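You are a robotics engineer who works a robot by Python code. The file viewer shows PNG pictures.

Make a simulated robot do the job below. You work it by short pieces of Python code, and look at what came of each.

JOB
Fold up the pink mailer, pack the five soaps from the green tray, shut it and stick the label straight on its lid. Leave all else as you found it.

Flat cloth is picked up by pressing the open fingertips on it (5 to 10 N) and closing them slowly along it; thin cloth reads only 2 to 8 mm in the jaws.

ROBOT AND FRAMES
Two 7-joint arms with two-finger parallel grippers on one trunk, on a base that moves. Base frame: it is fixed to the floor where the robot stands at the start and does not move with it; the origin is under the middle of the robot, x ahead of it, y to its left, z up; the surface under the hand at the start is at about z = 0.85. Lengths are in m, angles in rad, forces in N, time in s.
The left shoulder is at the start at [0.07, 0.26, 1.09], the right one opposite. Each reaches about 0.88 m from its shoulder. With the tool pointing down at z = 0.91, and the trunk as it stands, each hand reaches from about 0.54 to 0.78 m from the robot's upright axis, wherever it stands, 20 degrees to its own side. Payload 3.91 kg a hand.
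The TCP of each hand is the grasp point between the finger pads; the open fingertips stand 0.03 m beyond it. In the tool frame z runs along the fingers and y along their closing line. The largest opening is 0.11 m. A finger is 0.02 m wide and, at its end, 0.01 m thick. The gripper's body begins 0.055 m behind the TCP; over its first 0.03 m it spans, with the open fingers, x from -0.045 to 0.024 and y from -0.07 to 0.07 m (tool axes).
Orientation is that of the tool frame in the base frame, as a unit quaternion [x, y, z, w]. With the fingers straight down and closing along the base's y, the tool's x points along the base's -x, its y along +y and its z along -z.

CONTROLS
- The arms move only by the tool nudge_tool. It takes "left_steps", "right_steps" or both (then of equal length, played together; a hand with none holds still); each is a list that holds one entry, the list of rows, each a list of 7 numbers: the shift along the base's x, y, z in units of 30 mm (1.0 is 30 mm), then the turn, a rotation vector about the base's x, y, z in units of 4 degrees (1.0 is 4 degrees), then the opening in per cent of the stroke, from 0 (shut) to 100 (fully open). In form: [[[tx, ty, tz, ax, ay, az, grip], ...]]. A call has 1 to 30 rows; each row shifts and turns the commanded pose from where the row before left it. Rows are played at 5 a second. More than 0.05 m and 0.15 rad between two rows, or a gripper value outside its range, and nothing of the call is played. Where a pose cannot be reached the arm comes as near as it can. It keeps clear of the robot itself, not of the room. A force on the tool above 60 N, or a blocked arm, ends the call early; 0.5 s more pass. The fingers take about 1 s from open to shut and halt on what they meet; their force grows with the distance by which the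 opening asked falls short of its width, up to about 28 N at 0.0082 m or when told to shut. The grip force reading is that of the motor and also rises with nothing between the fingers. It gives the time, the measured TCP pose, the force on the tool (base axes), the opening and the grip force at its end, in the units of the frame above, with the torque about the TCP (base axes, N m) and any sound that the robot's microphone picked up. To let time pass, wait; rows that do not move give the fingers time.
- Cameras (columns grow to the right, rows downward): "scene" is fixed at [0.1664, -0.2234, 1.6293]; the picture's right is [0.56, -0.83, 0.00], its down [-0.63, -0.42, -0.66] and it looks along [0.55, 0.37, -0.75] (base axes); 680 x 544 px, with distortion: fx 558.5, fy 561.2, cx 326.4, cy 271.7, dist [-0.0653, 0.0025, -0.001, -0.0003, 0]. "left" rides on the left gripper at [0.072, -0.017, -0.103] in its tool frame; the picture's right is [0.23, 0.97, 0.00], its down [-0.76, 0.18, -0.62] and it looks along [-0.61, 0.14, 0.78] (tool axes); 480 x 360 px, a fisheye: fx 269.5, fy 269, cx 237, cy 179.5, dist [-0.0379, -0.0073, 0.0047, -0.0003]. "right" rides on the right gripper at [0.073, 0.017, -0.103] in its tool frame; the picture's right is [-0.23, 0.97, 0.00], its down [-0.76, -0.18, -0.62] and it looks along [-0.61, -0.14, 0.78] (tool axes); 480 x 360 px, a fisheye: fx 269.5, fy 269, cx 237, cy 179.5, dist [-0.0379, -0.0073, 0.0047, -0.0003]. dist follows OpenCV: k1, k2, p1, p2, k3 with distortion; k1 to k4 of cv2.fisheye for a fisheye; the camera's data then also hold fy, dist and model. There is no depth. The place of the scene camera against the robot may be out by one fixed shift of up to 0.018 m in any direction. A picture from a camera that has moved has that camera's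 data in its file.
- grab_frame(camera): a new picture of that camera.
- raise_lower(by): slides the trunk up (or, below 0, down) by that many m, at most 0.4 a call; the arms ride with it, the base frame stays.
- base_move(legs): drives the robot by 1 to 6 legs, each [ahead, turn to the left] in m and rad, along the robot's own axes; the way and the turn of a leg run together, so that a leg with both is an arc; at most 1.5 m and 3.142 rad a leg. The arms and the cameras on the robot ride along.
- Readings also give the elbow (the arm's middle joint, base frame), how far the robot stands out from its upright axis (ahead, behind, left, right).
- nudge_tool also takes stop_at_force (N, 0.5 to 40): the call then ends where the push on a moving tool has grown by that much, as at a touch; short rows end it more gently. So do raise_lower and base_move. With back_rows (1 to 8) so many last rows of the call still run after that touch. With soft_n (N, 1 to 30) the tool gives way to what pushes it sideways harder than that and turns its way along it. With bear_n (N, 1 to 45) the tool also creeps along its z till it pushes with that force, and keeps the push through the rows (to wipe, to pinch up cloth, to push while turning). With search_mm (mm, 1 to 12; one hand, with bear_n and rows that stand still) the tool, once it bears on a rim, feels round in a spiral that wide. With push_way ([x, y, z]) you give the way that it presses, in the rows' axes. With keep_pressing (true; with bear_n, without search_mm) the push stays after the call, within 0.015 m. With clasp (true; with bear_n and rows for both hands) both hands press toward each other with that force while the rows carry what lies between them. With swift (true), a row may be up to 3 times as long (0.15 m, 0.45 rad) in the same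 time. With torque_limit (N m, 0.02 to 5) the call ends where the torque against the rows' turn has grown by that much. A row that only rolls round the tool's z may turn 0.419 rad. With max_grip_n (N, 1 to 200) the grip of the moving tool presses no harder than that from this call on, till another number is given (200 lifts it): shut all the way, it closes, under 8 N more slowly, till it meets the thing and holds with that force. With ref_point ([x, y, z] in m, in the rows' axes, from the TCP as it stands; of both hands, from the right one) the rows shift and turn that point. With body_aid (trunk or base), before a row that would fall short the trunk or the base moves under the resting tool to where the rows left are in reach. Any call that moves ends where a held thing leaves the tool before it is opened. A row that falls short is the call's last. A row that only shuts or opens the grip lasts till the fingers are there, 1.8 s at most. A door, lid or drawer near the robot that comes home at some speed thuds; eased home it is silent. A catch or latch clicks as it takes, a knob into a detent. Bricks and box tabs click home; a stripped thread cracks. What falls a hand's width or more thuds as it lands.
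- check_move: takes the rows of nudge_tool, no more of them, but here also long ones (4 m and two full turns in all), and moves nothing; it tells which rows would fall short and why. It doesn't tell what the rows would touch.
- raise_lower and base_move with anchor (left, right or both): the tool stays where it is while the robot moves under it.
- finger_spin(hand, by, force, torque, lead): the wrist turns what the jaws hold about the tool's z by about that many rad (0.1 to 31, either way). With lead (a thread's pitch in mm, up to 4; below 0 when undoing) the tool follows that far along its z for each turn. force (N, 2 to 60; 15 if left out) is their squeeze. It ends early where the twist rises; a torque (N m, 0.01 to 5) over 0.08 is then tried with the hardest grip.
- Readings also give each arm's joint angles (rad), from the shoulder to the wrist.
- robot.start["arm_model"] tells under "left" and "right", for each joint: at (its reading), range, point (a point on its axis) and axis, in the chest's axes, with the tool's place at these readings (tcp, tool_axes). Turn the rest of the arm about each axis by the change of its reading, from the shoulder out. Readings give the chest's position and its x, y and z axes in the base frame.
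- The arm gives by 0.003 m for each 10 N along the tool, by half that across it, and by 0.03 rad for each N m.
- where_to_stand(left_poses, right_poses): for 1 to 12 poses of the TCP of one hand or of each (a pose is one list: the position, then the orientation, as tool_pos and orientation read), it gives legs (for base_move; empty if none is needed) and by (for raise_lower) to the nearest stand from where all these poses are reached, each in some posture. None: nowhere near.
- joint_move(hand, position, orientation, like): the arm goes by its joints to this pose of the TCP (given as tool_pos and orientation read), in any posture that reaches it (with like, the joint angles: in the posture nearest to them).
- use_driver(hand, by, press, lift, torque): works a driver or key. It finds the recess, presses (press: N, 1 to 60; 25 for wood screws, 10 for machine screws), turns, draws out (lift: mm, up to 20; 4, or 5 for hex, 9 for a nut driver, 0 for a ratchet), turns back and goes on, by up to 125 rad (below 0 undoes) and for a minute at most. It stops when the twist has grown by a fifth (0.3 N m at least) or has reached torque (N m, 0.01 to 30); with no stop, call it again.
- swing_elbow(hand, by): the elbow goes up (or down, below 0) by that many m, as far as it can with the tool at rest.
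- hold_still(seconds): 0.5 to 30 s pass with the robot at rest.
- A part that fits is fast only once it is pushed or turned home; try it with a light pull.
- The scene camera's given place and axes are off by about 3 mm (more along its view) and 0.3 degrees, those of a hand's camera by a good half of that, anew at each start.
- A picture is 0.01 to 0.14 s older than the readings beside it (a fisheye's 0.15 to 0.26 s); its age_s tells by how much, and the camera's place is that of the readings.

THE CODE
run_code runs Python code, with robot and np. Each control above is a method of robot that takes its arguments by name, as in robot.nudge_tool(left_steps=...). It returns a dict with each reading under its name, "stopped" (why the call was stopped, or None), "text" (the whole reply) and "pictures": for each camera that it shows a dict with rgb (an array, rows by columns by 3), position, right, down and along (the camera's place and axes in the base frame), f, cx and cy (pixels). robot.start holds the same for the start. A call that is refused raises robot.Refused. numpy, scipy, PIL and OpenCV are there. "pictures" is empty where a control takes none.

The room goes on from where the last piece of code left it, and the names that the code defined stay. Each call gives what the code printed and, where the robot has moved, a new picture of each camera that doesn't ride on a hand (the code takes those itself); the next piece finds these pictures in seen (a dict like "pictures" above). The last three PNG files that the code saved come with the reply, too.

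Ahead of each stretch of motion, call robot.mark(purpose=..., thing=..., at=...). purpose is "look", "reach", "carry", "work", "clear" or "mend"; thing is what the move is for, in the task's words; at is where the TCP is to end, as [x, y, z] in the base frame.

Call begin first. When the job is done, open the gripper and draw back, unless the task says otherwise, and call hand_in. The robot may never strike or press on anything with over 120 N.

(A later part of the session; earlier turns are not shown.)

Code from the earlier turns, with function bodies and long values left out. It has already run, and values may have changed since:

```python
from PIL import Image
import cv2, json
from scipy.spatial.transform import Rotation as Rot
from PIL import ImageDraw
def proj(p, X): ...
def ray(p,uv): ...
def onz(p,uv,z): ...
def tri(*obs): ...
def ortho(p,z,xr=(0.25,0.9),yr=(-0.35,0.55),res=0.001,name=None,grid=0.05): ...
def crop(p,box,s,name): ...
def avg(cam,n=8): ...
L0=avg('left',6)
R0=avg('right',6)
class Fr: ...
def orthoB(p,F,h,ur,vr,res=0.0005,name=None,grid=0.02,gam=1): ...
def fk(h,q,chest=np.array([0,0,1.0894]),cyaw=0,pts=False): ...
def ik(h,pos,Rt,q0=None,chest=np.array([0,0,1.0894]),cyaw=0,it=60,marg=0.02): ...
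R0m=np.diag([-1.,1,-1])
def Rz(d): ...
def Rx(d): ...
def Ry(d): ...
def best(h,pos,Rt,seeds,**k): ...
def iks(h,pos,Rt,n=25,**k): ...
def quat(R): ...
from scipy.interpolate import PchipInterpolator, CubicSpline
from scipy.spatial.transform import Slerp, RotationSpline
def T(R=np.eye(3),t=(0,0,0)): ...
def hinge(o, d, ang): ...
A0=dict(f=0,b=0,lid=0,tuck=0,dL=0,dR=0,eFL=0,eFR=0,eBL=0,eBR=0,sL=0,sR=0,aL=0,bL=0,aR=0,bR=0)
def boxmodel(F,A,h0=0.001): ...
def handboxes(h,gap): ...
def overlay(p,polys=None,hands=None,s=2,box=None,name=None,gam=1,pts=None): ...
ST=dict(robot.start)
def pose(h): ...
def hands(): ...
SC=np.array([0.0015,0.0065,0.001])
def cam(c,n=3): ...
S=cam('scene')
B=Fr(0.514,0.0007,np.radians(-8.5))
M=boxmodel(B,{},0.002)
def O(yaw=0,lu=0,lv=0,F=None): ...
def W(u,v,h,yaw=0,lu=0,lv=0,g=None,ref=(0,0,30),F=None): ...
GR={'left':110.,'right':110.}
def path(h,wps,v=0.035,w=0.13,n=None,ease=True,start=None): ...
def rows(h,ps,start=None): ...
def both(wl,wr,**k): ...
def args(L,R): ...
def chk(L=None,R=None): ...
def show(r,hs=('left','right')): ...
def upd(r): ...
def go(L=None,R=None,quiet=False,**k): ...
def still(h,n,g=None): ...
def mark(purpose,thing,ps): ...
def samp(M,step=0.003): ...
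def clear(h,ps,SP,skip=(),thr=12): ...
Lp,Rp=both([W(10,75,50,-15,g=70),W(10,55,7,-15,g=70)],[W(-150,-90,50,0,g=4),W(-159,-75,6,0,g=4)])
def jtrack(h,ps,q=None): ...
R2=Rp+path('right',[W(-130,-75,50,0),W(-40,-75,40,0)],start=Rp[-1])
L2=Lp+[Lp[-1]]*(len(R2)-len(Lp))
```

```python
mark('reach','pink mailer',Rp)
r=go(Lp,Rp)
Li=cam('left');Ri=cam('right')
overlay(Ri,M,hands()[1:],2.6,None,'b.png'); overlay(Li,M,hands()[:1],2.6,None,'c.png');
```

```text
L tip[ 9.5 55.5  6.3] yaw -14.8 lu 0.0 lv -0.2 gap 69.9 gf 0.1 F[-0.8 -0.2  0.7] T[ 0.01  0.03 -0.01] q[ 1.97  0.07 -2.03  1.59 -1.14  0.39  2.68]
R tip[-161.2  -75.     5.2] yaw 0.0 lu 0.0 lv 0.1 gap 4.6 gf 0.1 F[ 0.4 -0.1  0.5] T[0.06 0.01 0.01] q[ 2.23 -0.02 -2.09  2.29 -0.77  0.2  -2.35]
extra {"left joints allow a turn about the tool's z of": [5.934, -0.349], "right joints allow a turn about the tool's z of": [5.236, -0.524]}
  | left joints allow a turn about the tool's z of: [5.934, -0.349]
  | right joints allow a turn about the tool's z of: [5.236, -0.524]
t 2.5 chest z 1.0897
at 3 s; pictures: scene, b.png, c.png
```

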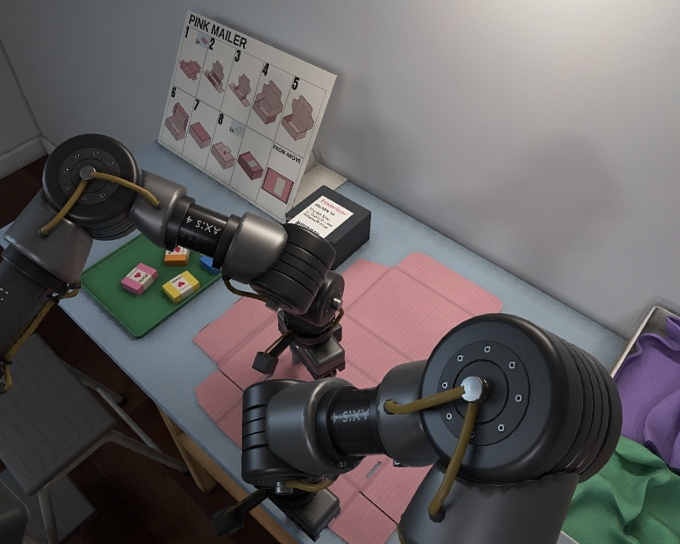

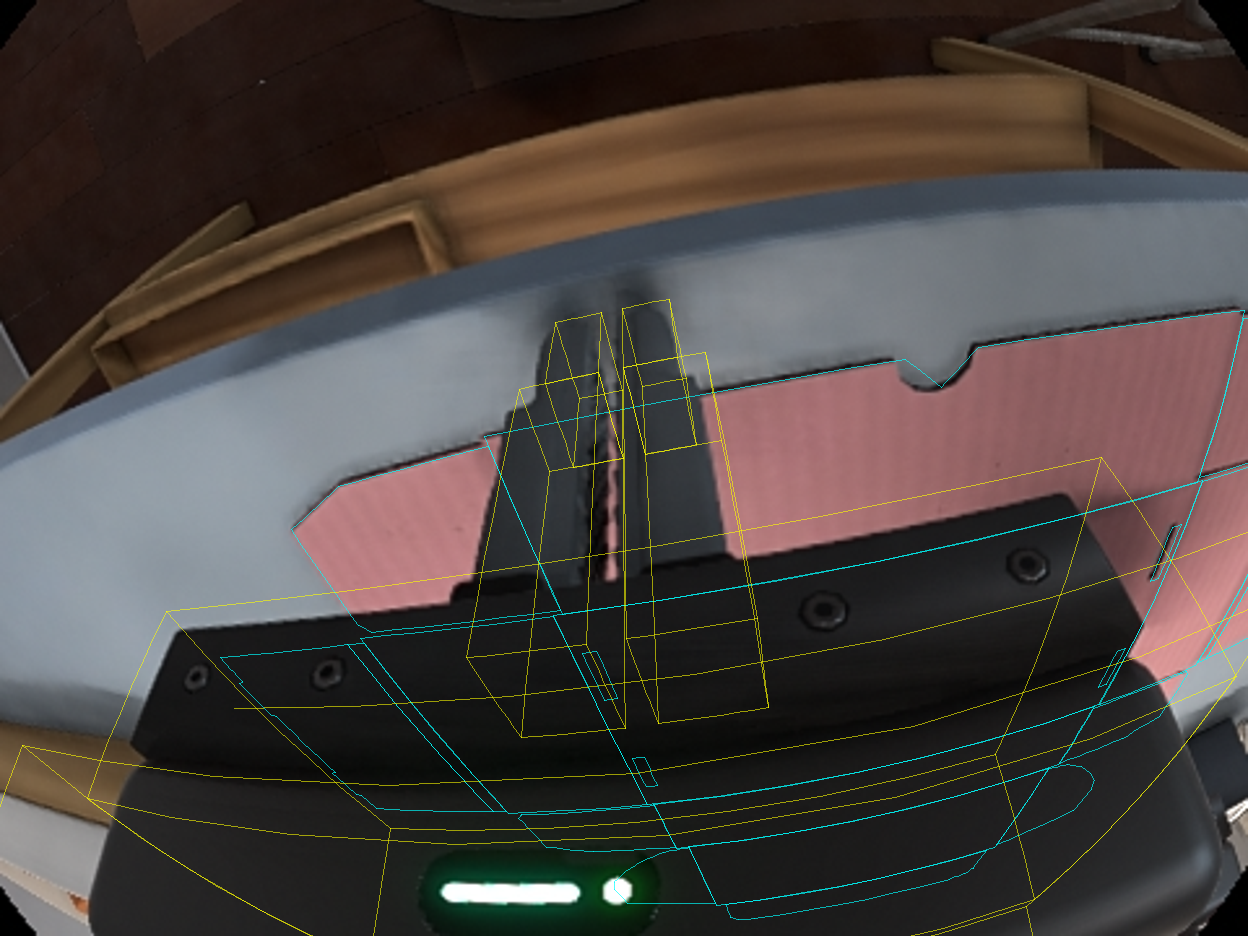

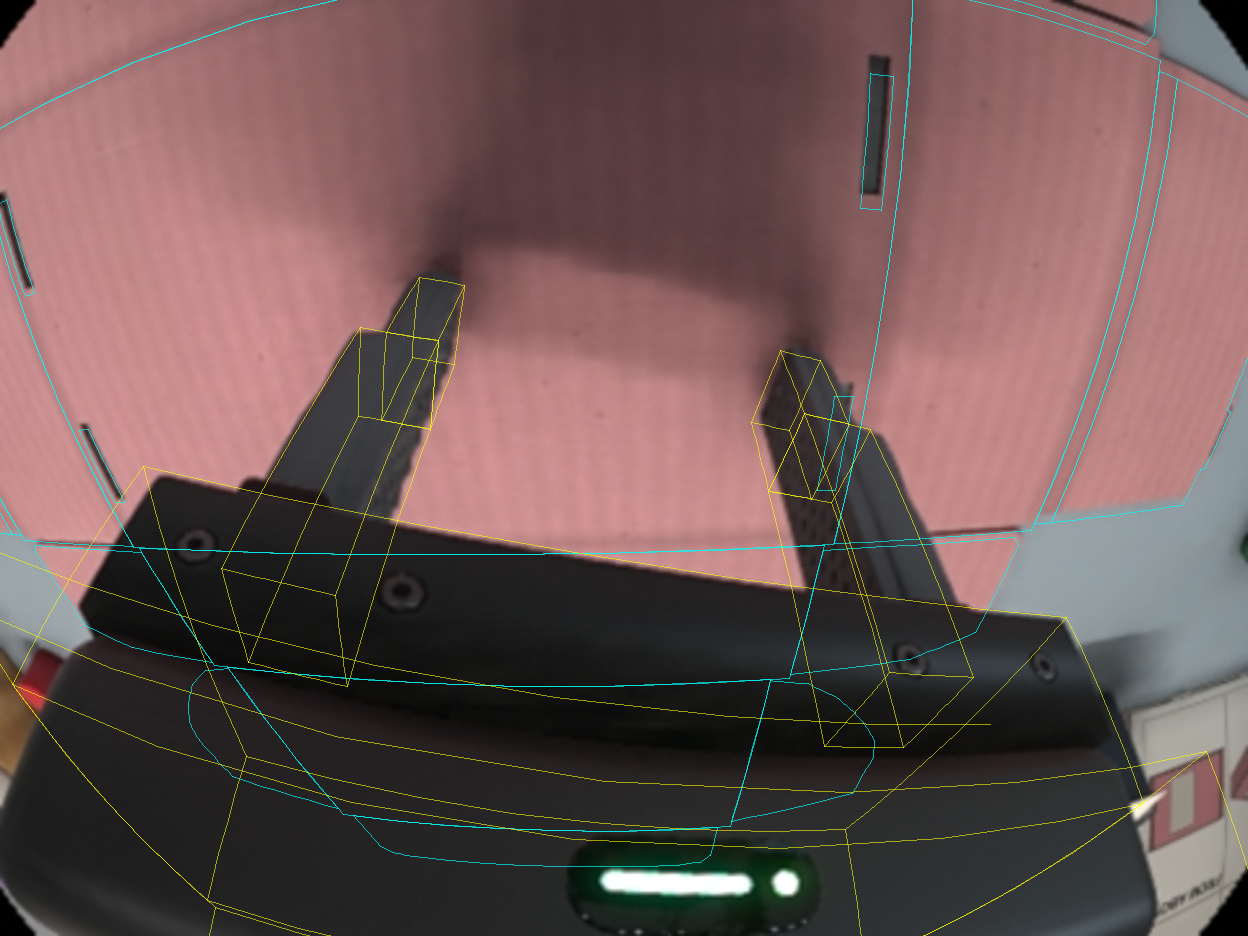

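```python
ps=still('left',8)
robot.mark(purpose='work',thing='pink mailer (hold the base down)',at=list(map(float,pose('left')[0]-[0,0,0.004])))
r=go(L=ps,bear_n=15,keep_pressing=True)
p,R=pose('right')
ps=path('right',[W(-158,-75,2,0),W(-157,-75,-3,0)],v=0.0008,ease=False)
mark('reach','front wall of the pink mailer',ps)
r=go(R=ps,stop_at_force=2)
```

```text
L tip[10.  55.9  2.3] yaw -14.9 lu 0.1 lv 0.1 gap 69.8 gf 0.0 F[-1.2  1.  15.8] T[-0.03  0.1  -0.04] q[ 1.96  0.07 -2.03  1.59 -1.14  0.38  2.68]
R tip[-160.7  -75.9    6.4] yaw 0.0 lu 0.1 lv 0.1 gap 4.6 gf 0.1 F[ 0.9 -0.5  0.1] T[ 0.03  0.   -0.06] q[ 2.23 -0.02 -2.09  2.29 -0.77  0.2  -2.35]
extra {'left_mean force': [-0.25, 1.61, 12.61], 'left_still pressing with': 15, 'right_mean force': [-0.04, -0.01, 0.22], "left joints allow a turn about the tool's z of": [5.934, -0.349]}
  | left_mean force: [-0.25, 1.61, 12.61]
  | left_still pressing with: 15
  | right_mean force: [-0.04, -0.01, 0.22]
  | left joints allow a turn about the tool's z of: [5.934, -0.349]
t 4.3 chest z 1.0896
STOPPED: stopped in row 11 (right hand): the force on the tool changed by as much as was asked; the commanded pose now lies on the row's line, as far along as the tool got
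L tip[10.  55.9  2.3] yaw -14.9 lu 0.1 lv 0.1 gap 69.8 gf 0.1 F[-0.4  1.8 16.5] T[-0.03  0.07 -0.05] q[ 1.96  0.07 -2.02  1.59 -1.14  0.38  2.67]
R tip[-1.562e+02 -7.450e+01  1.000e-01] yaw 0.0 lu 0.1 lv 0.1 gap 4.6 gf 0.0 F[-0.5  0.6  1. ] T[ 0.02  0.02 -0.01] q[ 2.22 -0.03 -2.11  2.27 -0.76  0.19 -2.37]
extra {'left_still pressing with': 15, "right joints allow a turn about the tool's z of": [5.236, -0.524], 'stopped in row 11 (right hand)': "the force on the tool changed by as much as was asked; the commanded pose now lies on the row's line, as far along as the tool got"}
  | left_still pressing with: 15
  | right joints allow a turn about the tool's z of: [5.236, -0.524]
  | stopped in row 11 (right hand): the force on the tool changed by as much as was asked; the commanded pose now lies on the row's line, as far along as the tool got
t 7.2 chest z 1.0894
at 7 s; pictures: scene
```

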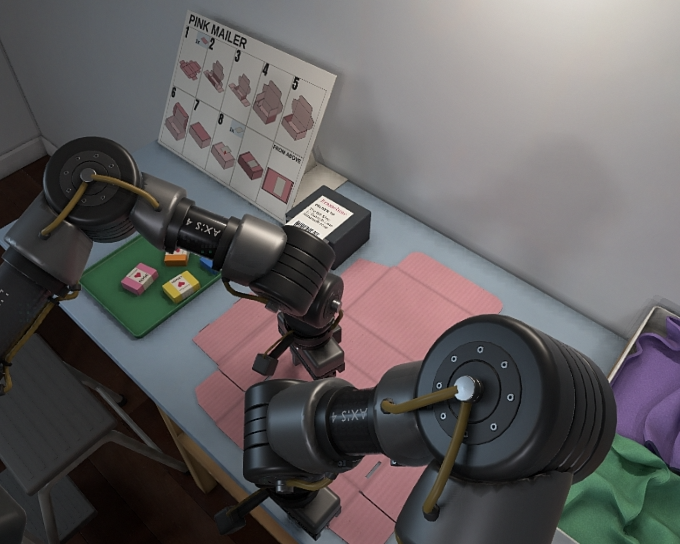

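```python
np.set_printoptions(suppress=True)
def show(r,hs=('left','right')):
    if r.get('stopped'): print('STOPPED:',r['stopped'])
    for h in hs:
        p,R=pose(h); tip=B.l(p+R[:,2]*0.03)*1000
        e=Rot.from_matrix(B.R.T@R@R0m.T).as_euler('zxy',degrees=True)
        print(f"{h[0].upper()} tip{tip.round(1)} yaw {e[0]:.1f} lu {-e[2]:.1f} lv {-e[1]:.1f} gap {ST[h+'_finger_gap']*1000:.1f} gf {ST[h+'_gripper_force']} F{(np.array(ST[h+'_wrist_force'])@B.R).round(1)} T{(np.array(ST[h+'_wrist_torque'])@B.R).round(2)} q{np.round(ST[h+'_joint angles'],2)}")
    known=set(robot.start.keys())
    for ln in r['text'].split('\n'):
        if ln.split(':')[0] not in known and ln.strip() and 'joints allow' not in ln and not ln.startswith('stopped in'): print('  |',ln)
    print('t',ST['t'],'chest z',ST['chest position'][2])
def rel(h,ds,g=None):
    """rows as offsets (mm, box axes) from the present pose"""
    p,R=pose(h); return [(p+B.R@np.array(d,float)/1000,R,GR[h] if g is None else g) for d in ds]
ps=rel('right',[(0.45*i,0,-0.3) for i in range(1,15)])
mark('reach','front wall of the pink mailer',ps)
r=go(R=ps,stop_at_force=5)
Ri=cam('right'); overlay(Ri,M,hands()[1:],6,(160,80,340,220),'b.png');
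```

```text
L tip[10.1 55.9  2.3] yaw -14.9 lu 0.2 lv 0.1 gap 69.8 gf 0.1 F[-0.5  1.6 15.4] T[-0.04  0.09 -0.02] q[ 1.96  0.07 -2.02  1.59 -1.14  0.38  2.67]
R tip[-152.1  -73.8   -0.4] yaw 0.1 lu 0.0 lv 0.1 gap 4.6 gf 0.0 F[-1.7  0.   0.9] T[ 0.04  0.04 -0.01] q[ 2.22 -0.02 -2.12  2.26 -0.76  0.2  -2.38]
  | left_still pressing with: 15
t 10.2 chest z 1.0894
at 10 s; pictures: scene, b.png
```

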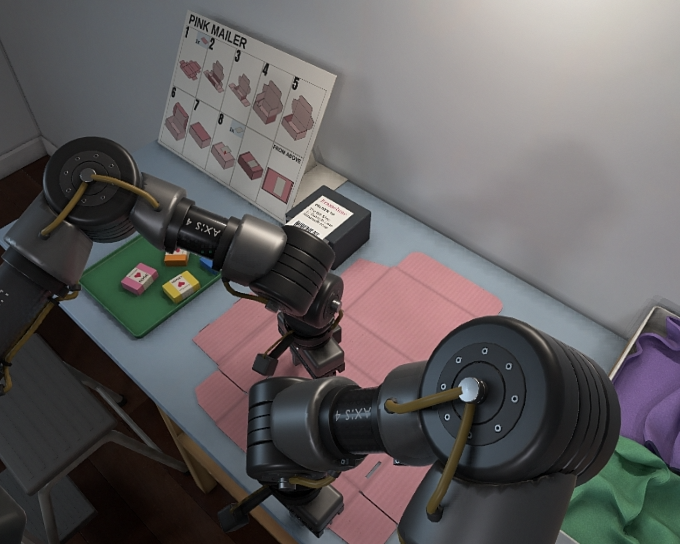

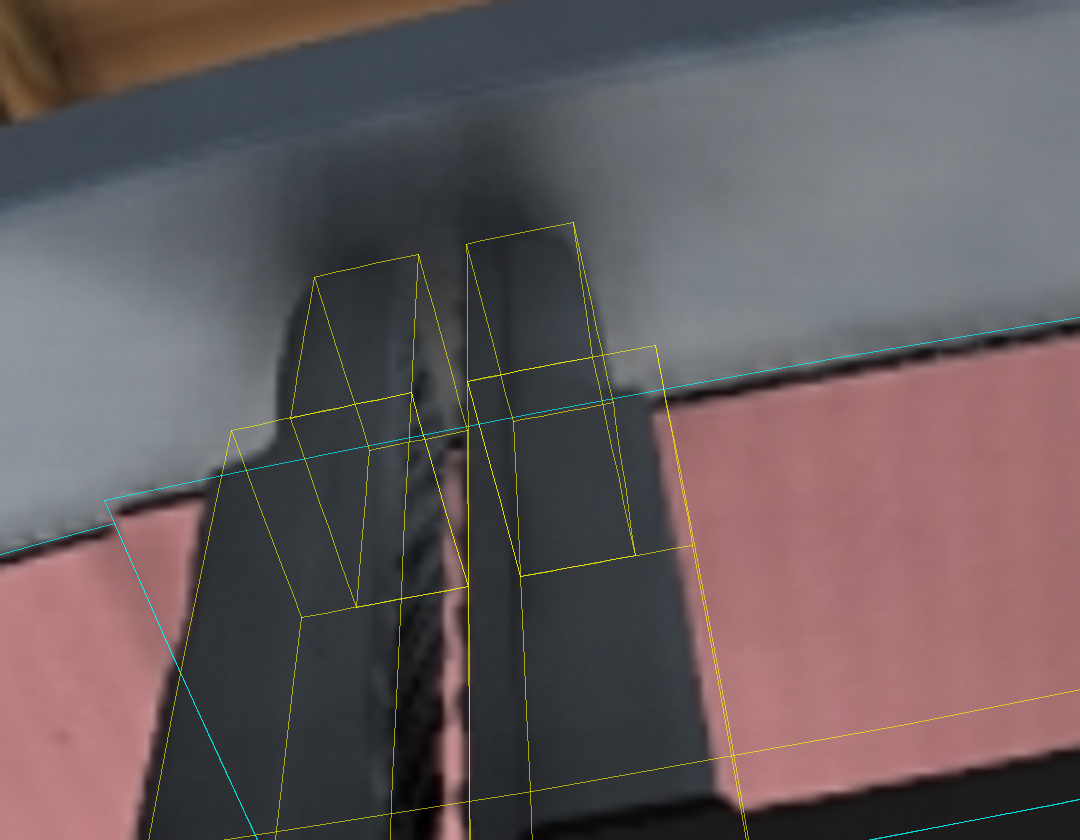

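```python
ps=rel('right',[(0.4*i,0,-0.2) for i in range(1,11)])
r=go(R=ps,stop_at_force=4)
```

```text
STOPPED: stopped in row 2 (right hand): the force on the tool changed by as much as was asked; the commanded pose now lies on the row's line, as far along as the tool got
L tip[10.1 55.9  2.3] yaw -14.9 lu 0.2 lv 0.1 gap 69.8 gf 0.0 F[ 0.5  1.4 15.9] T[-0.05  0.1  -0.02] q[ 1.96  0.07 -2.02  1.59 -1.14  0.38  2.67]
R tip[-151.8  -73.9   -0.4] yaw 0.0 lu 0.0 lv 0.1 gap 4.6 gf 0.1 F[-1.4  0.5  1. ] T[0.   0.05 0.  ] q[ 2.22 -0.02 -2.12  2.26 -0.76  0.2  -2.38]
  | left_still pressing with: 15
t 11.1 chest z 1.0894
at 11 s; pictures: scene
```

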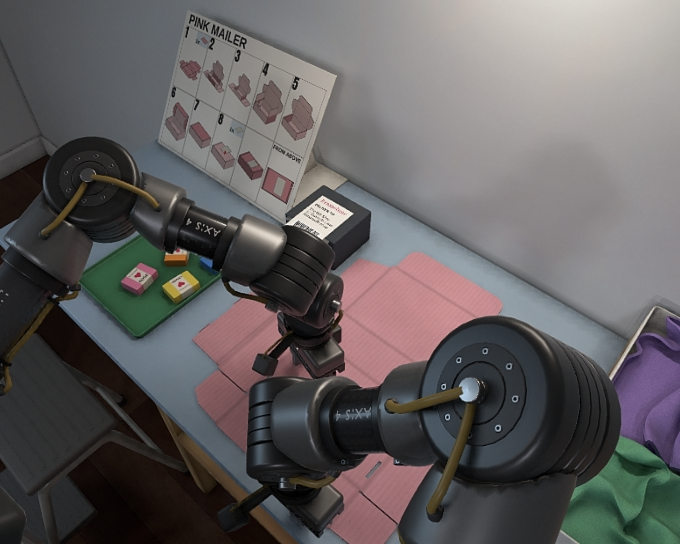

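```python
r0=68.0
ds=[(1.3,0,0)]
for th in (1,3,6,10,14,18,23,28,32,35):
    rr=r0-1.3-0.7*min(th/20,1); a=np.radians(th)
    ds.append((r0-rr*np.cos(a),0,rr*np.sin(a)))
ps=rel('right',ds)
mark('work','front wall of the pink mailer',ps)
r=go(R=ps)
Ri=cam('right'); Li=cam('left')
overlay(Ri,boxmodel(B,dict(f=35)),hands()[1:],2.6,None,'b.png');
```

```text
L tip[10.2 55.8  2.3] yaw -14.8 lu 0.2 lv 0.1 gap 69.8 gf 0.1 F[ 0.4  2.1 15.6] T[-0.06  0.08  0.01] q[ 1.96  0.07 -2.02  1.59 -1.14  0.38  2.68]
R tip[-137.8  -74.6   35.9] yaw 0.0 lu 0.1 lv 0.1 gap 4.6 gf 0.1 F[-1.2  0.3  0.5] T[ 0.01 -0.01 -0.02] q[ 2.29  0.03 -2.08  2.22 -0.78  0.32 -2.44]
  | left_still pressing with: 15
t 14.3 chest z 1.0894
at 14 s; pictures: scene, b.png
```

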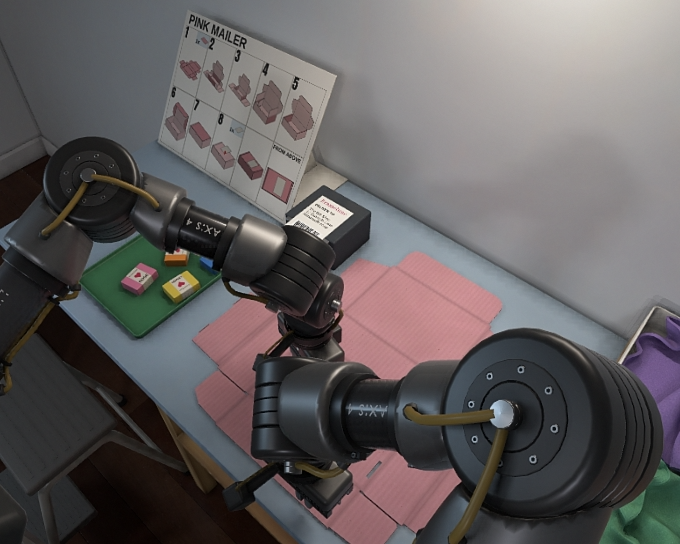

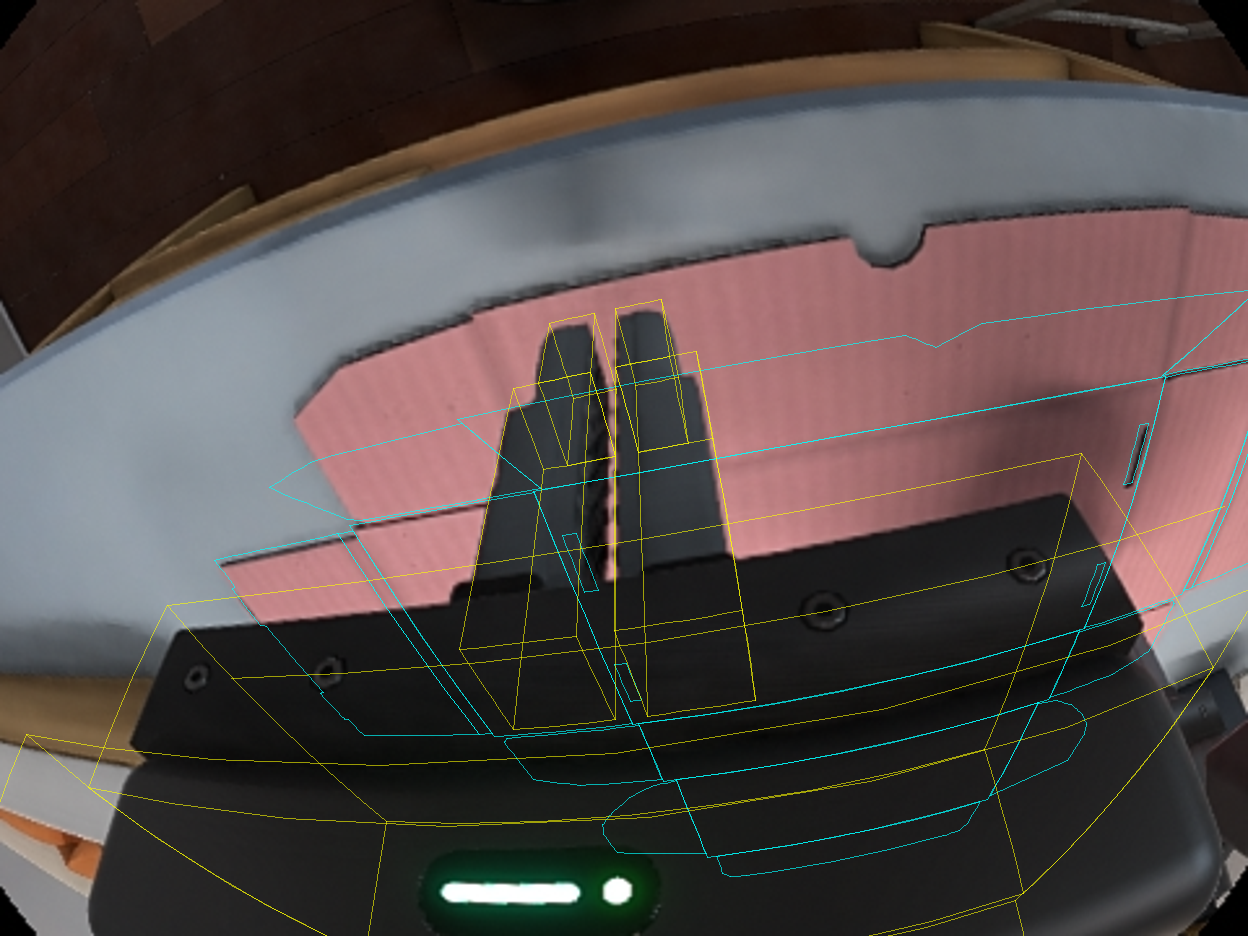

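```python
S=cam('scene')
overlay(Ri,boxmodel(B,dict(f=0),0.002),None,3,(20,40,480,260),'a.png'); overlay(Li,boxmodel(B,dict(f=0),0.002),None,2.6,None,'b.png')
overlay(S,boxmodel(B,dict(f=0),0.002),None,5,(170,340,420,544),'c.png');
```

```text
at 14 s; pictures: a.png, b.png, c.png
```

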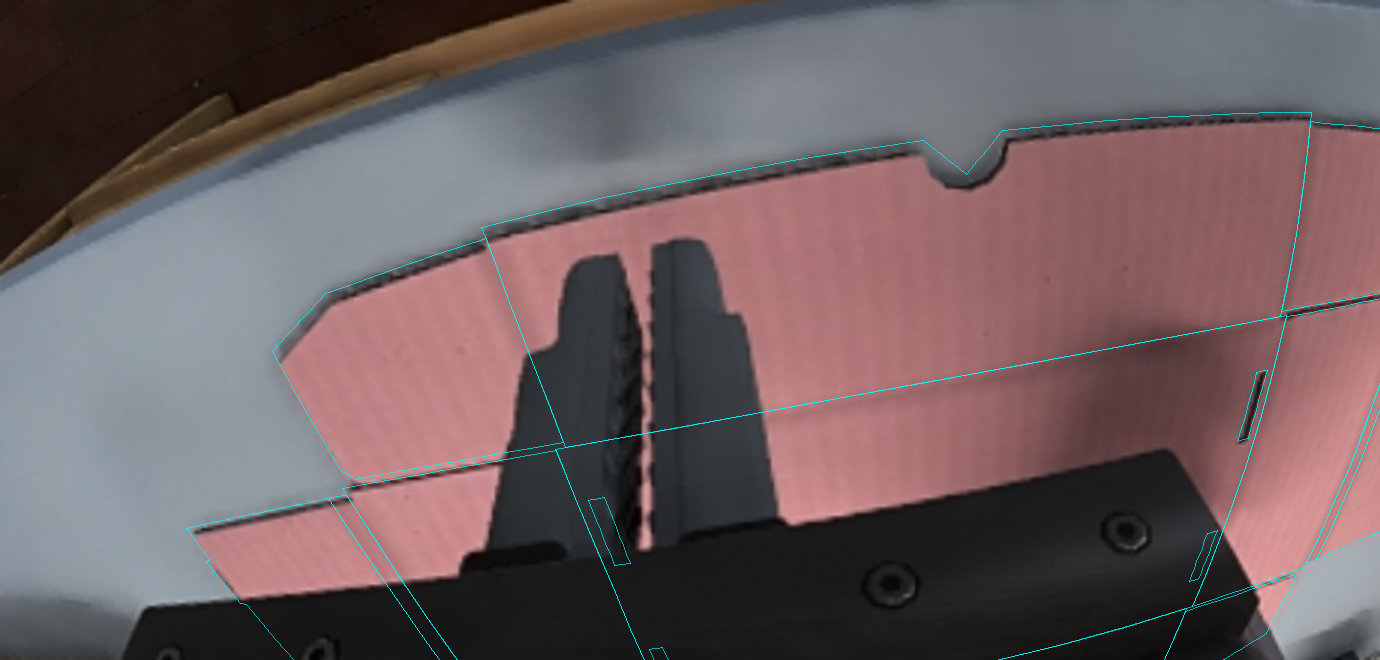

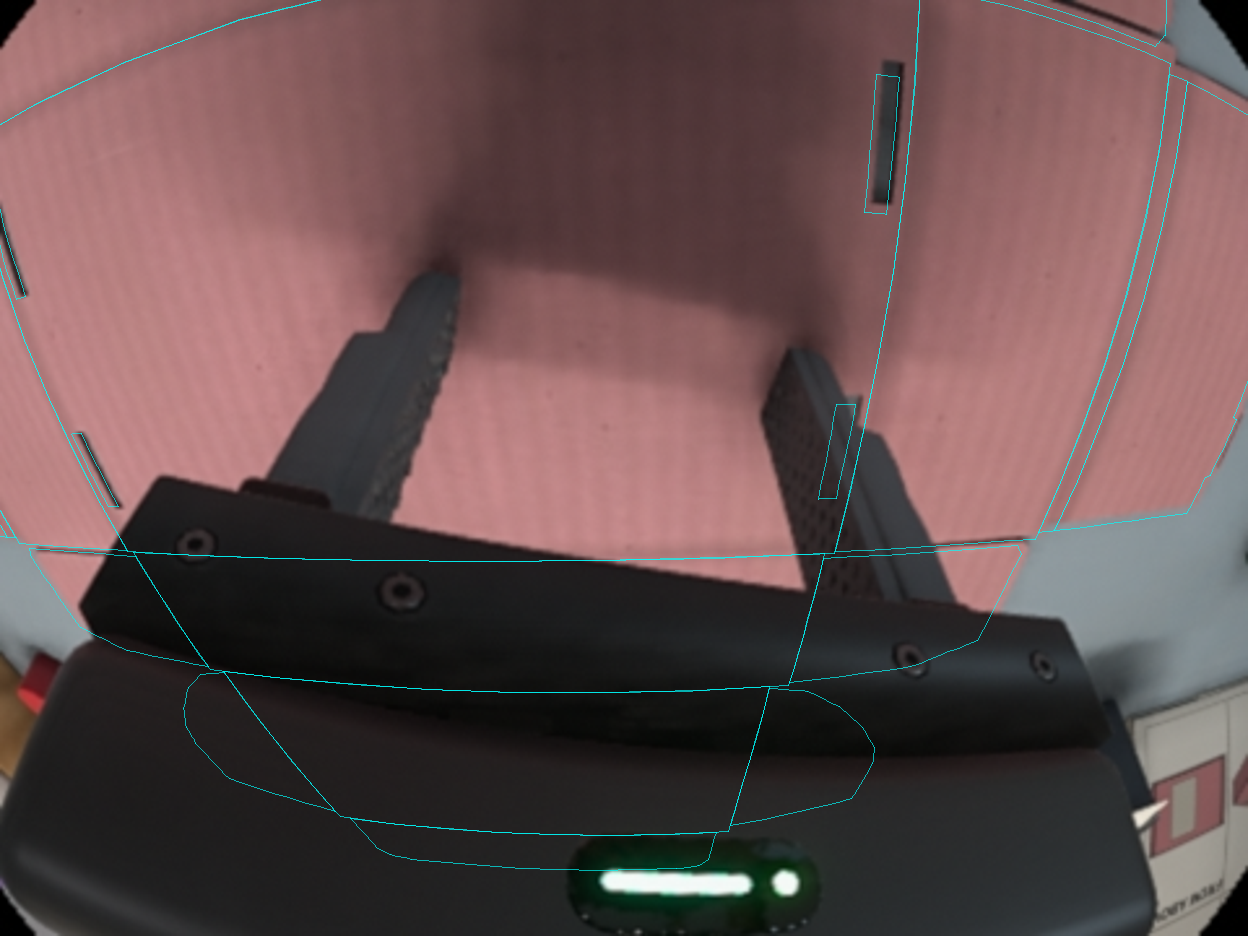

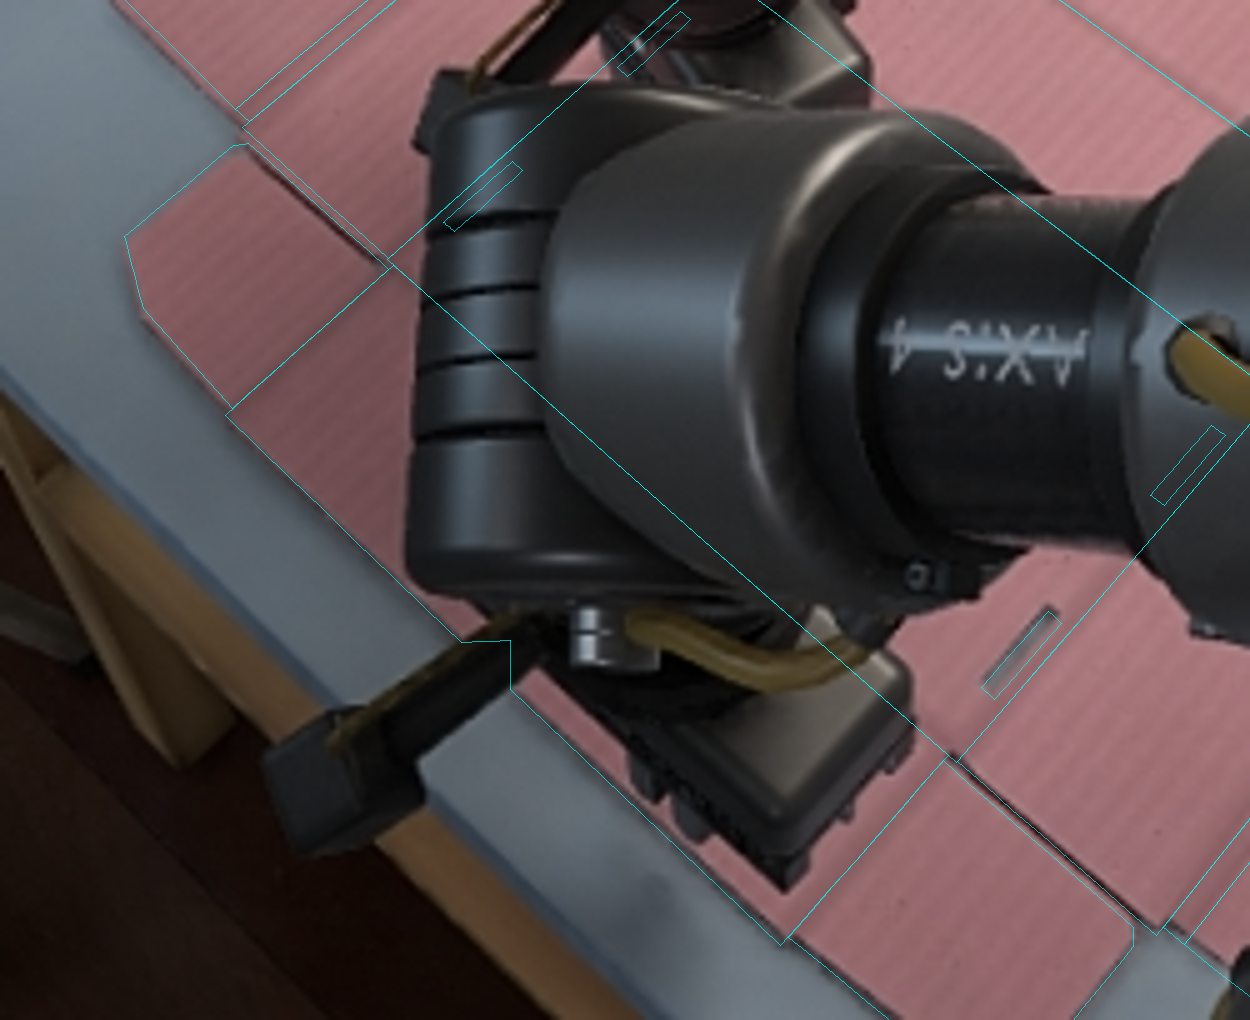

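```python
PN=(0,-55,30)
ps=path('right',[W(-149,-98,14,-90,2,g=110,ref=PN),W(-147,-98,2.5,-90,2,g=110,ref=PN)])
chk(R=ps)
print(clear('right',ps,samp(M),thr=3))
mark('mend','front wall of the pink mailer',ps)
r=go(R=ps)
ps=rel('right',[(0.15*i,0,-0.6*i) for i in range(1,10)])
r=go(R=ps,stop_at_force=2.5)
Ri=cam('right'); overlay(Ri,M,hands()[1:],2.6,None,'b.png');
```

```text
check 15 rows: every row is in reach
{}
L tip[10.2 55.7  2.3] yaw -14.8 lu 0.2 lv 0.1 gap 69.8 gf 0.1 F[-0.8  0.9 14.9] T[-0.06  0.12  0.05] q[ 1.96  0.07 -2.02  1.59 -1.14  0.38  2.68]
R tip[-90.5 -97.2   5. ] yaw -90.1 lu 2.3 lv -0.3 gap 110.0 gf 0.0 F[-0.5 -0.3 -0.2] T[-0.01 -0.    0.  ] q[ 2.19  0.1  -2.15  2.17 -0.84  0.21 -1.01]
  | left_still pressing with: 15
t 17.9 chest z 1.0893
STOPPED: stopped in row 8 (right hand): the force on the tool changed by as much as was asked; the commanded pose now lies on the row's line, as far along as the tool got
L tip[10.1 55.7  2.3] yaw -14.8 lu 0.1 lv 0.1 gap 69.8 gf 0.0 F[-0.5  1.9 15.2] T[-0.04  0.07  0.02] q[ 1.96  0.07 -2.02  1.59 -1.14  0.38  2.68]
R tip[-88.9 -97.3   3.8] yaw -89.9 lu 2.3 lv -0.3 gap 110.0 gf 0.1 F[-0.7 -0.3  0.1] T[ 0.01 -0.01  0.03] q[ 2.18  0.1  -2.16  2.17 -0.84  0.21 -1.02]
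  | left_still pressing with: 15
t 19.9 chest z 1.0892
at 20 s; pictures: scene, b.png
```

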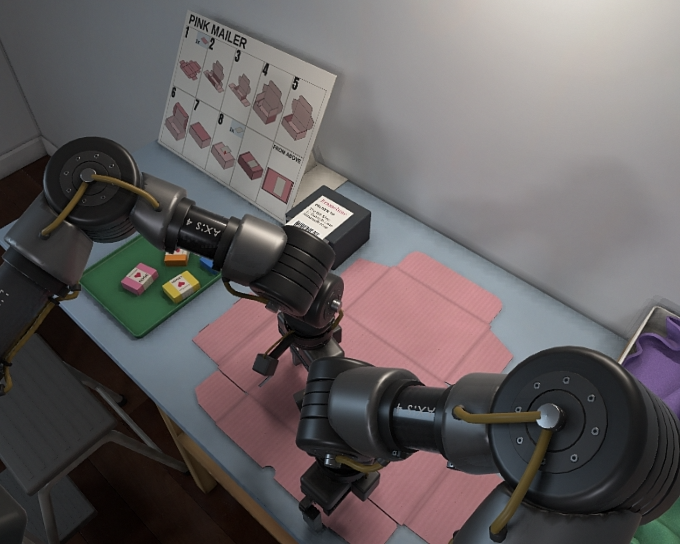

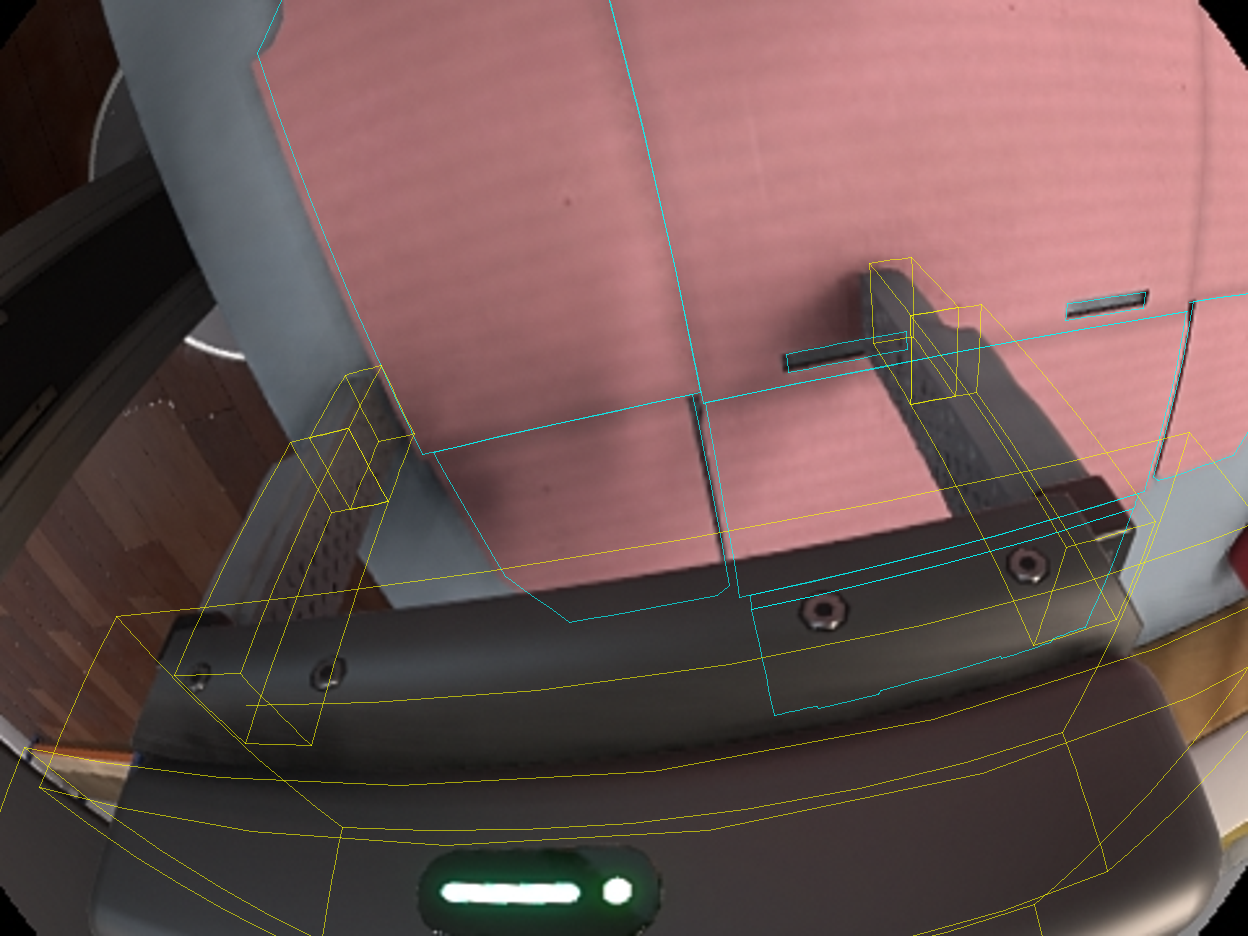

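```python
Ri=cam('right',8)
overlay(Ri,None,None,12,(110,115,200,200),'a.png',gam=0.8); overlay(Ri,None,None,12,(300,85,390,160),'b.png',gam=0.8);
```

```text
at 20 s; pictures: a.png, b.png
```

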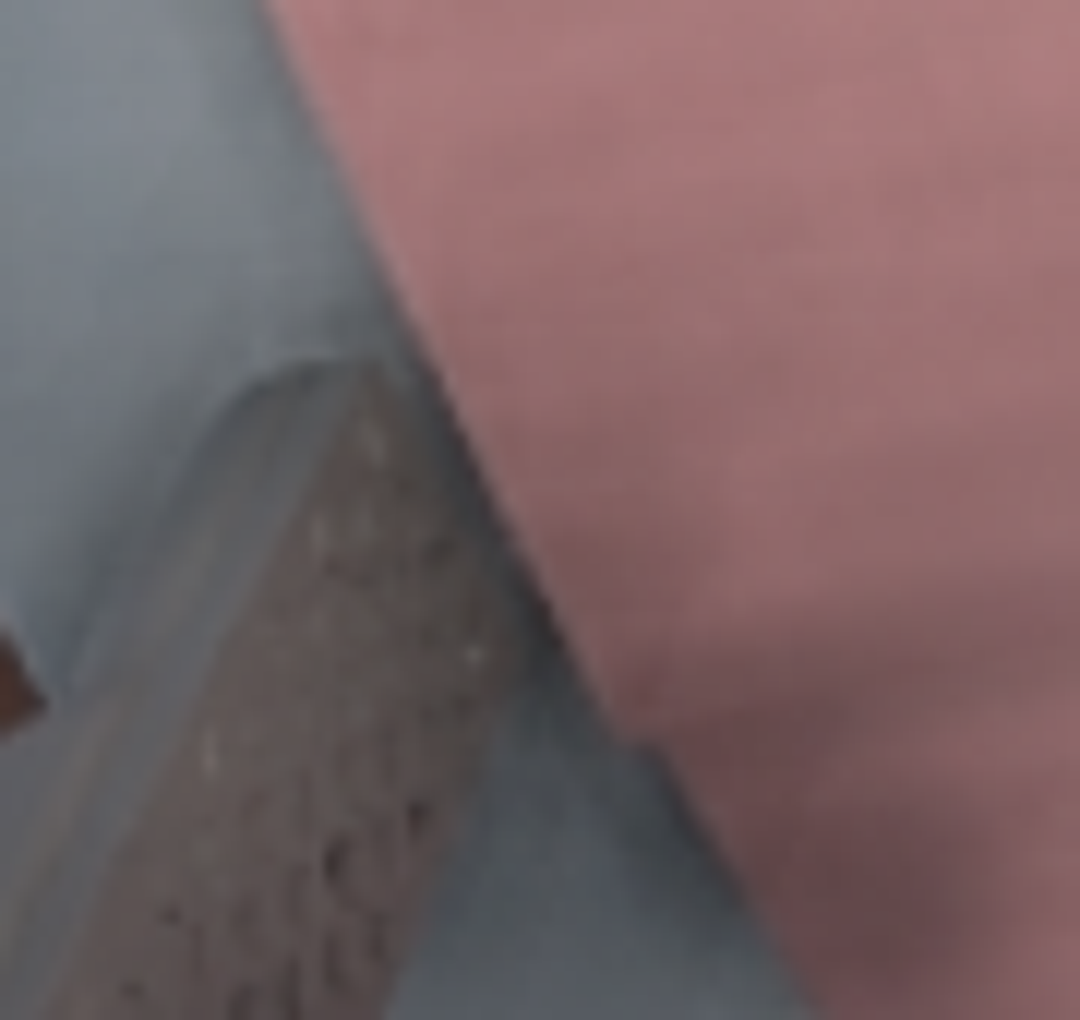

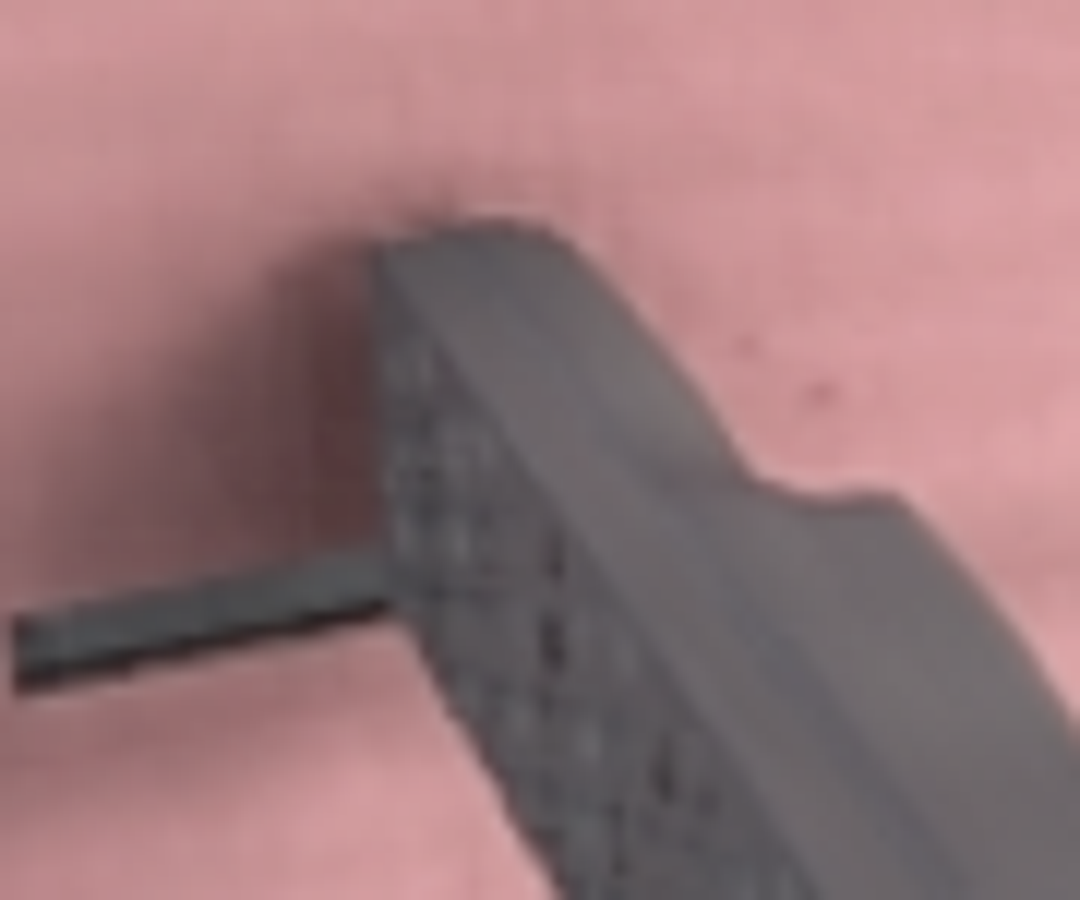

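```python
ps=rel('right',[(0.5,0,-0.7),(1.0,0,-1.3),(1.5,0,-1.5),(1.5,0,-1.5),(1.5,0,-1.5),(1.5,0,-1.5)])
r=go(R=ps,quiet=True)
ps=rel('right',[(1,0,0),(2,0,0),(2.8,0,0),(2.8,0,0),(2.8,0,0),(2.8,0,0)])
r=go(R=ps)
Ri=cam('right',4)
overlay(Ri,None,None,12,(110,115,200,200),'a.png',gam=0.8);
```

```text
L tip[10.2 55.7  2.3] yaw -14.8 lu 0.2 lv 0.1 gap 69.8 gf 0.0 F[ 0.3  2.  14.6] T[-0.03  0.09 -0.01] q[ 1.96  0.07 -2.02  1.59 -1.14  0.38  2.68]
R tip[-88.2 -98.1   2.7] yaw -90.1 lu 2.1 lv -0.3 gap 110.1 gf 0.7 F[-1.9  0.6  1.6] T[-0.01  0.21 -0.04] q[ 2.18  0.1  -2.16  2.16 -0.84  0.22 -1.03]
  | left_mean force: [1.02, 1.02, 15.05]
  | left_still pressing with: 15
  | right_mean force: [-2.11, 0.7, 2.39]
t 22.5 chest z 1.0892
at 23 s; pictures: scene, a.png
```

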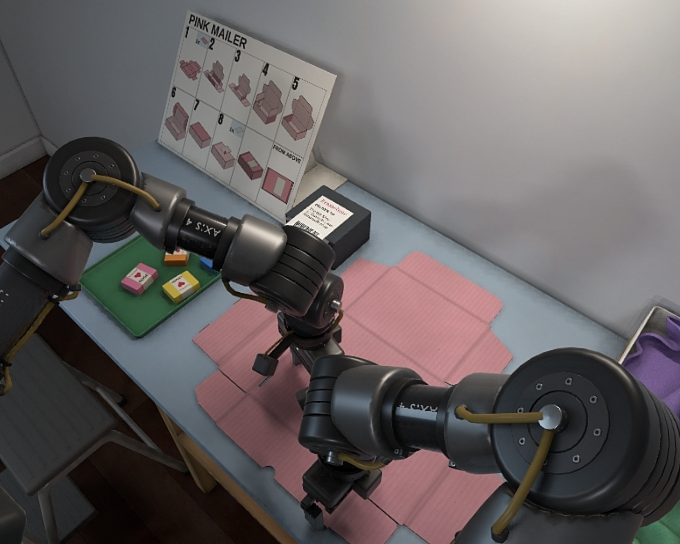

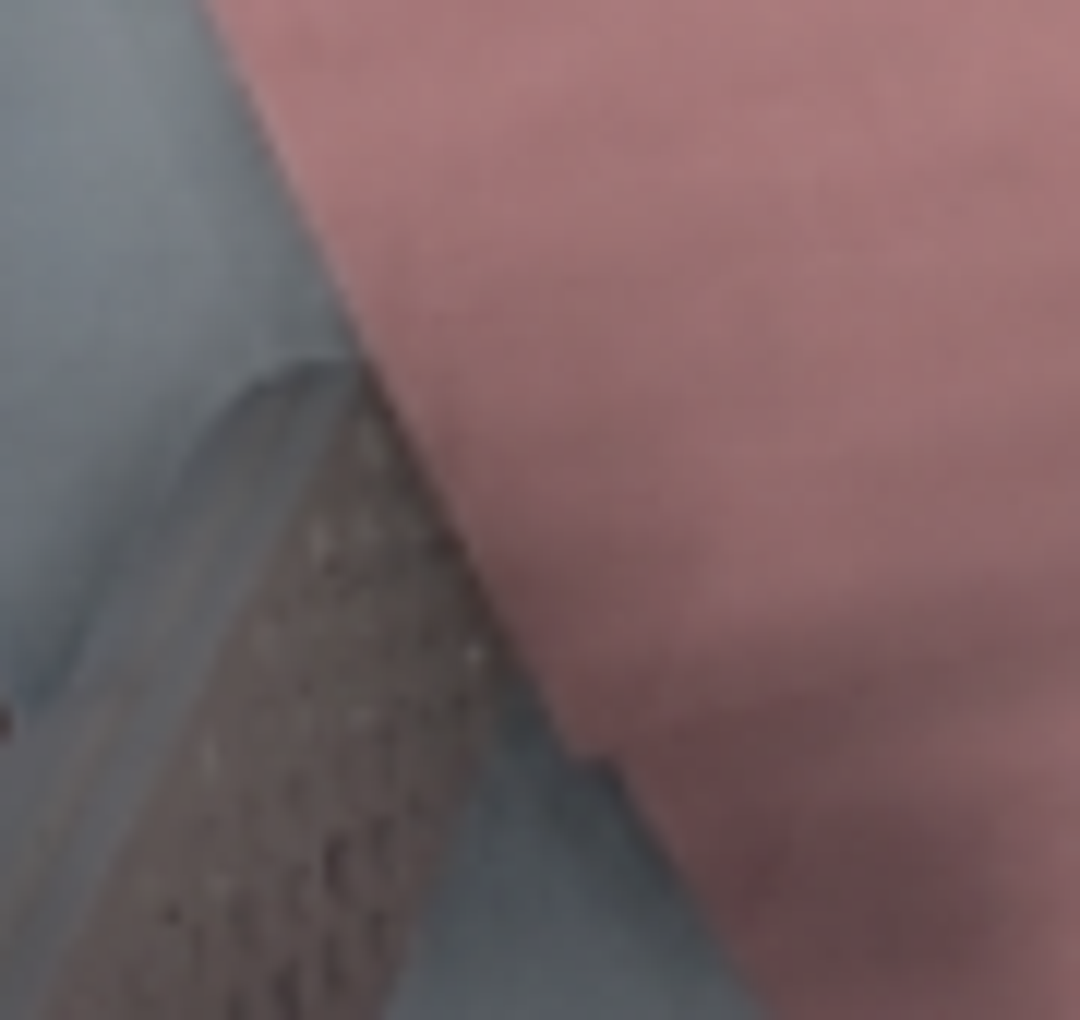

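```python
U=B.R[:,0]; V=B.R[:,1]
ds=[(0,0,0)]*4
for th in (1,2.5,4.5,7,9.5,12):
    a=np.radians(th); ds.append((r0-r0*np.cos(a),0,r0*np.sin(a)))
ps=rel('right',ds)
mark('work','front wall of the pink mailer',ps)
r=go(R=ps,bear_n=8,push_way=list(map(float,U)),keep_pressing=True)
Ri=cam('right',3)
overlay(Ri,boxmodel(B,dict(f=10)),None,2.6,None,'a.png');
```

```text
L tip[10.2 55.9  3.1] yaw -14.5 lu 0.3 lv 0.1 gap 69.9 gf 0.0 F[ 2.5  1.8 14.7] T[-0.09  0.07  0.16] q[ 1.96  0.07 -2.02  1.59 -1.14  0.38  2.68]
R tip[-84.1 -99.   13.8] yaw -89.6 lu 2.1 lv -0.0 gap 110.1 gf 0.7 F[-5.5 -2.7 -3.2] T[-0.11  0.01  0.17] q[ 2.2   0.12 -2.15  2.15 -0.86  0.25 -1.05]
  | left_still pressing with: 15
  | right_still pressing with: 8
t 25.0 chest z 1.0892
at 25 s; pictures: scene, a.png
```

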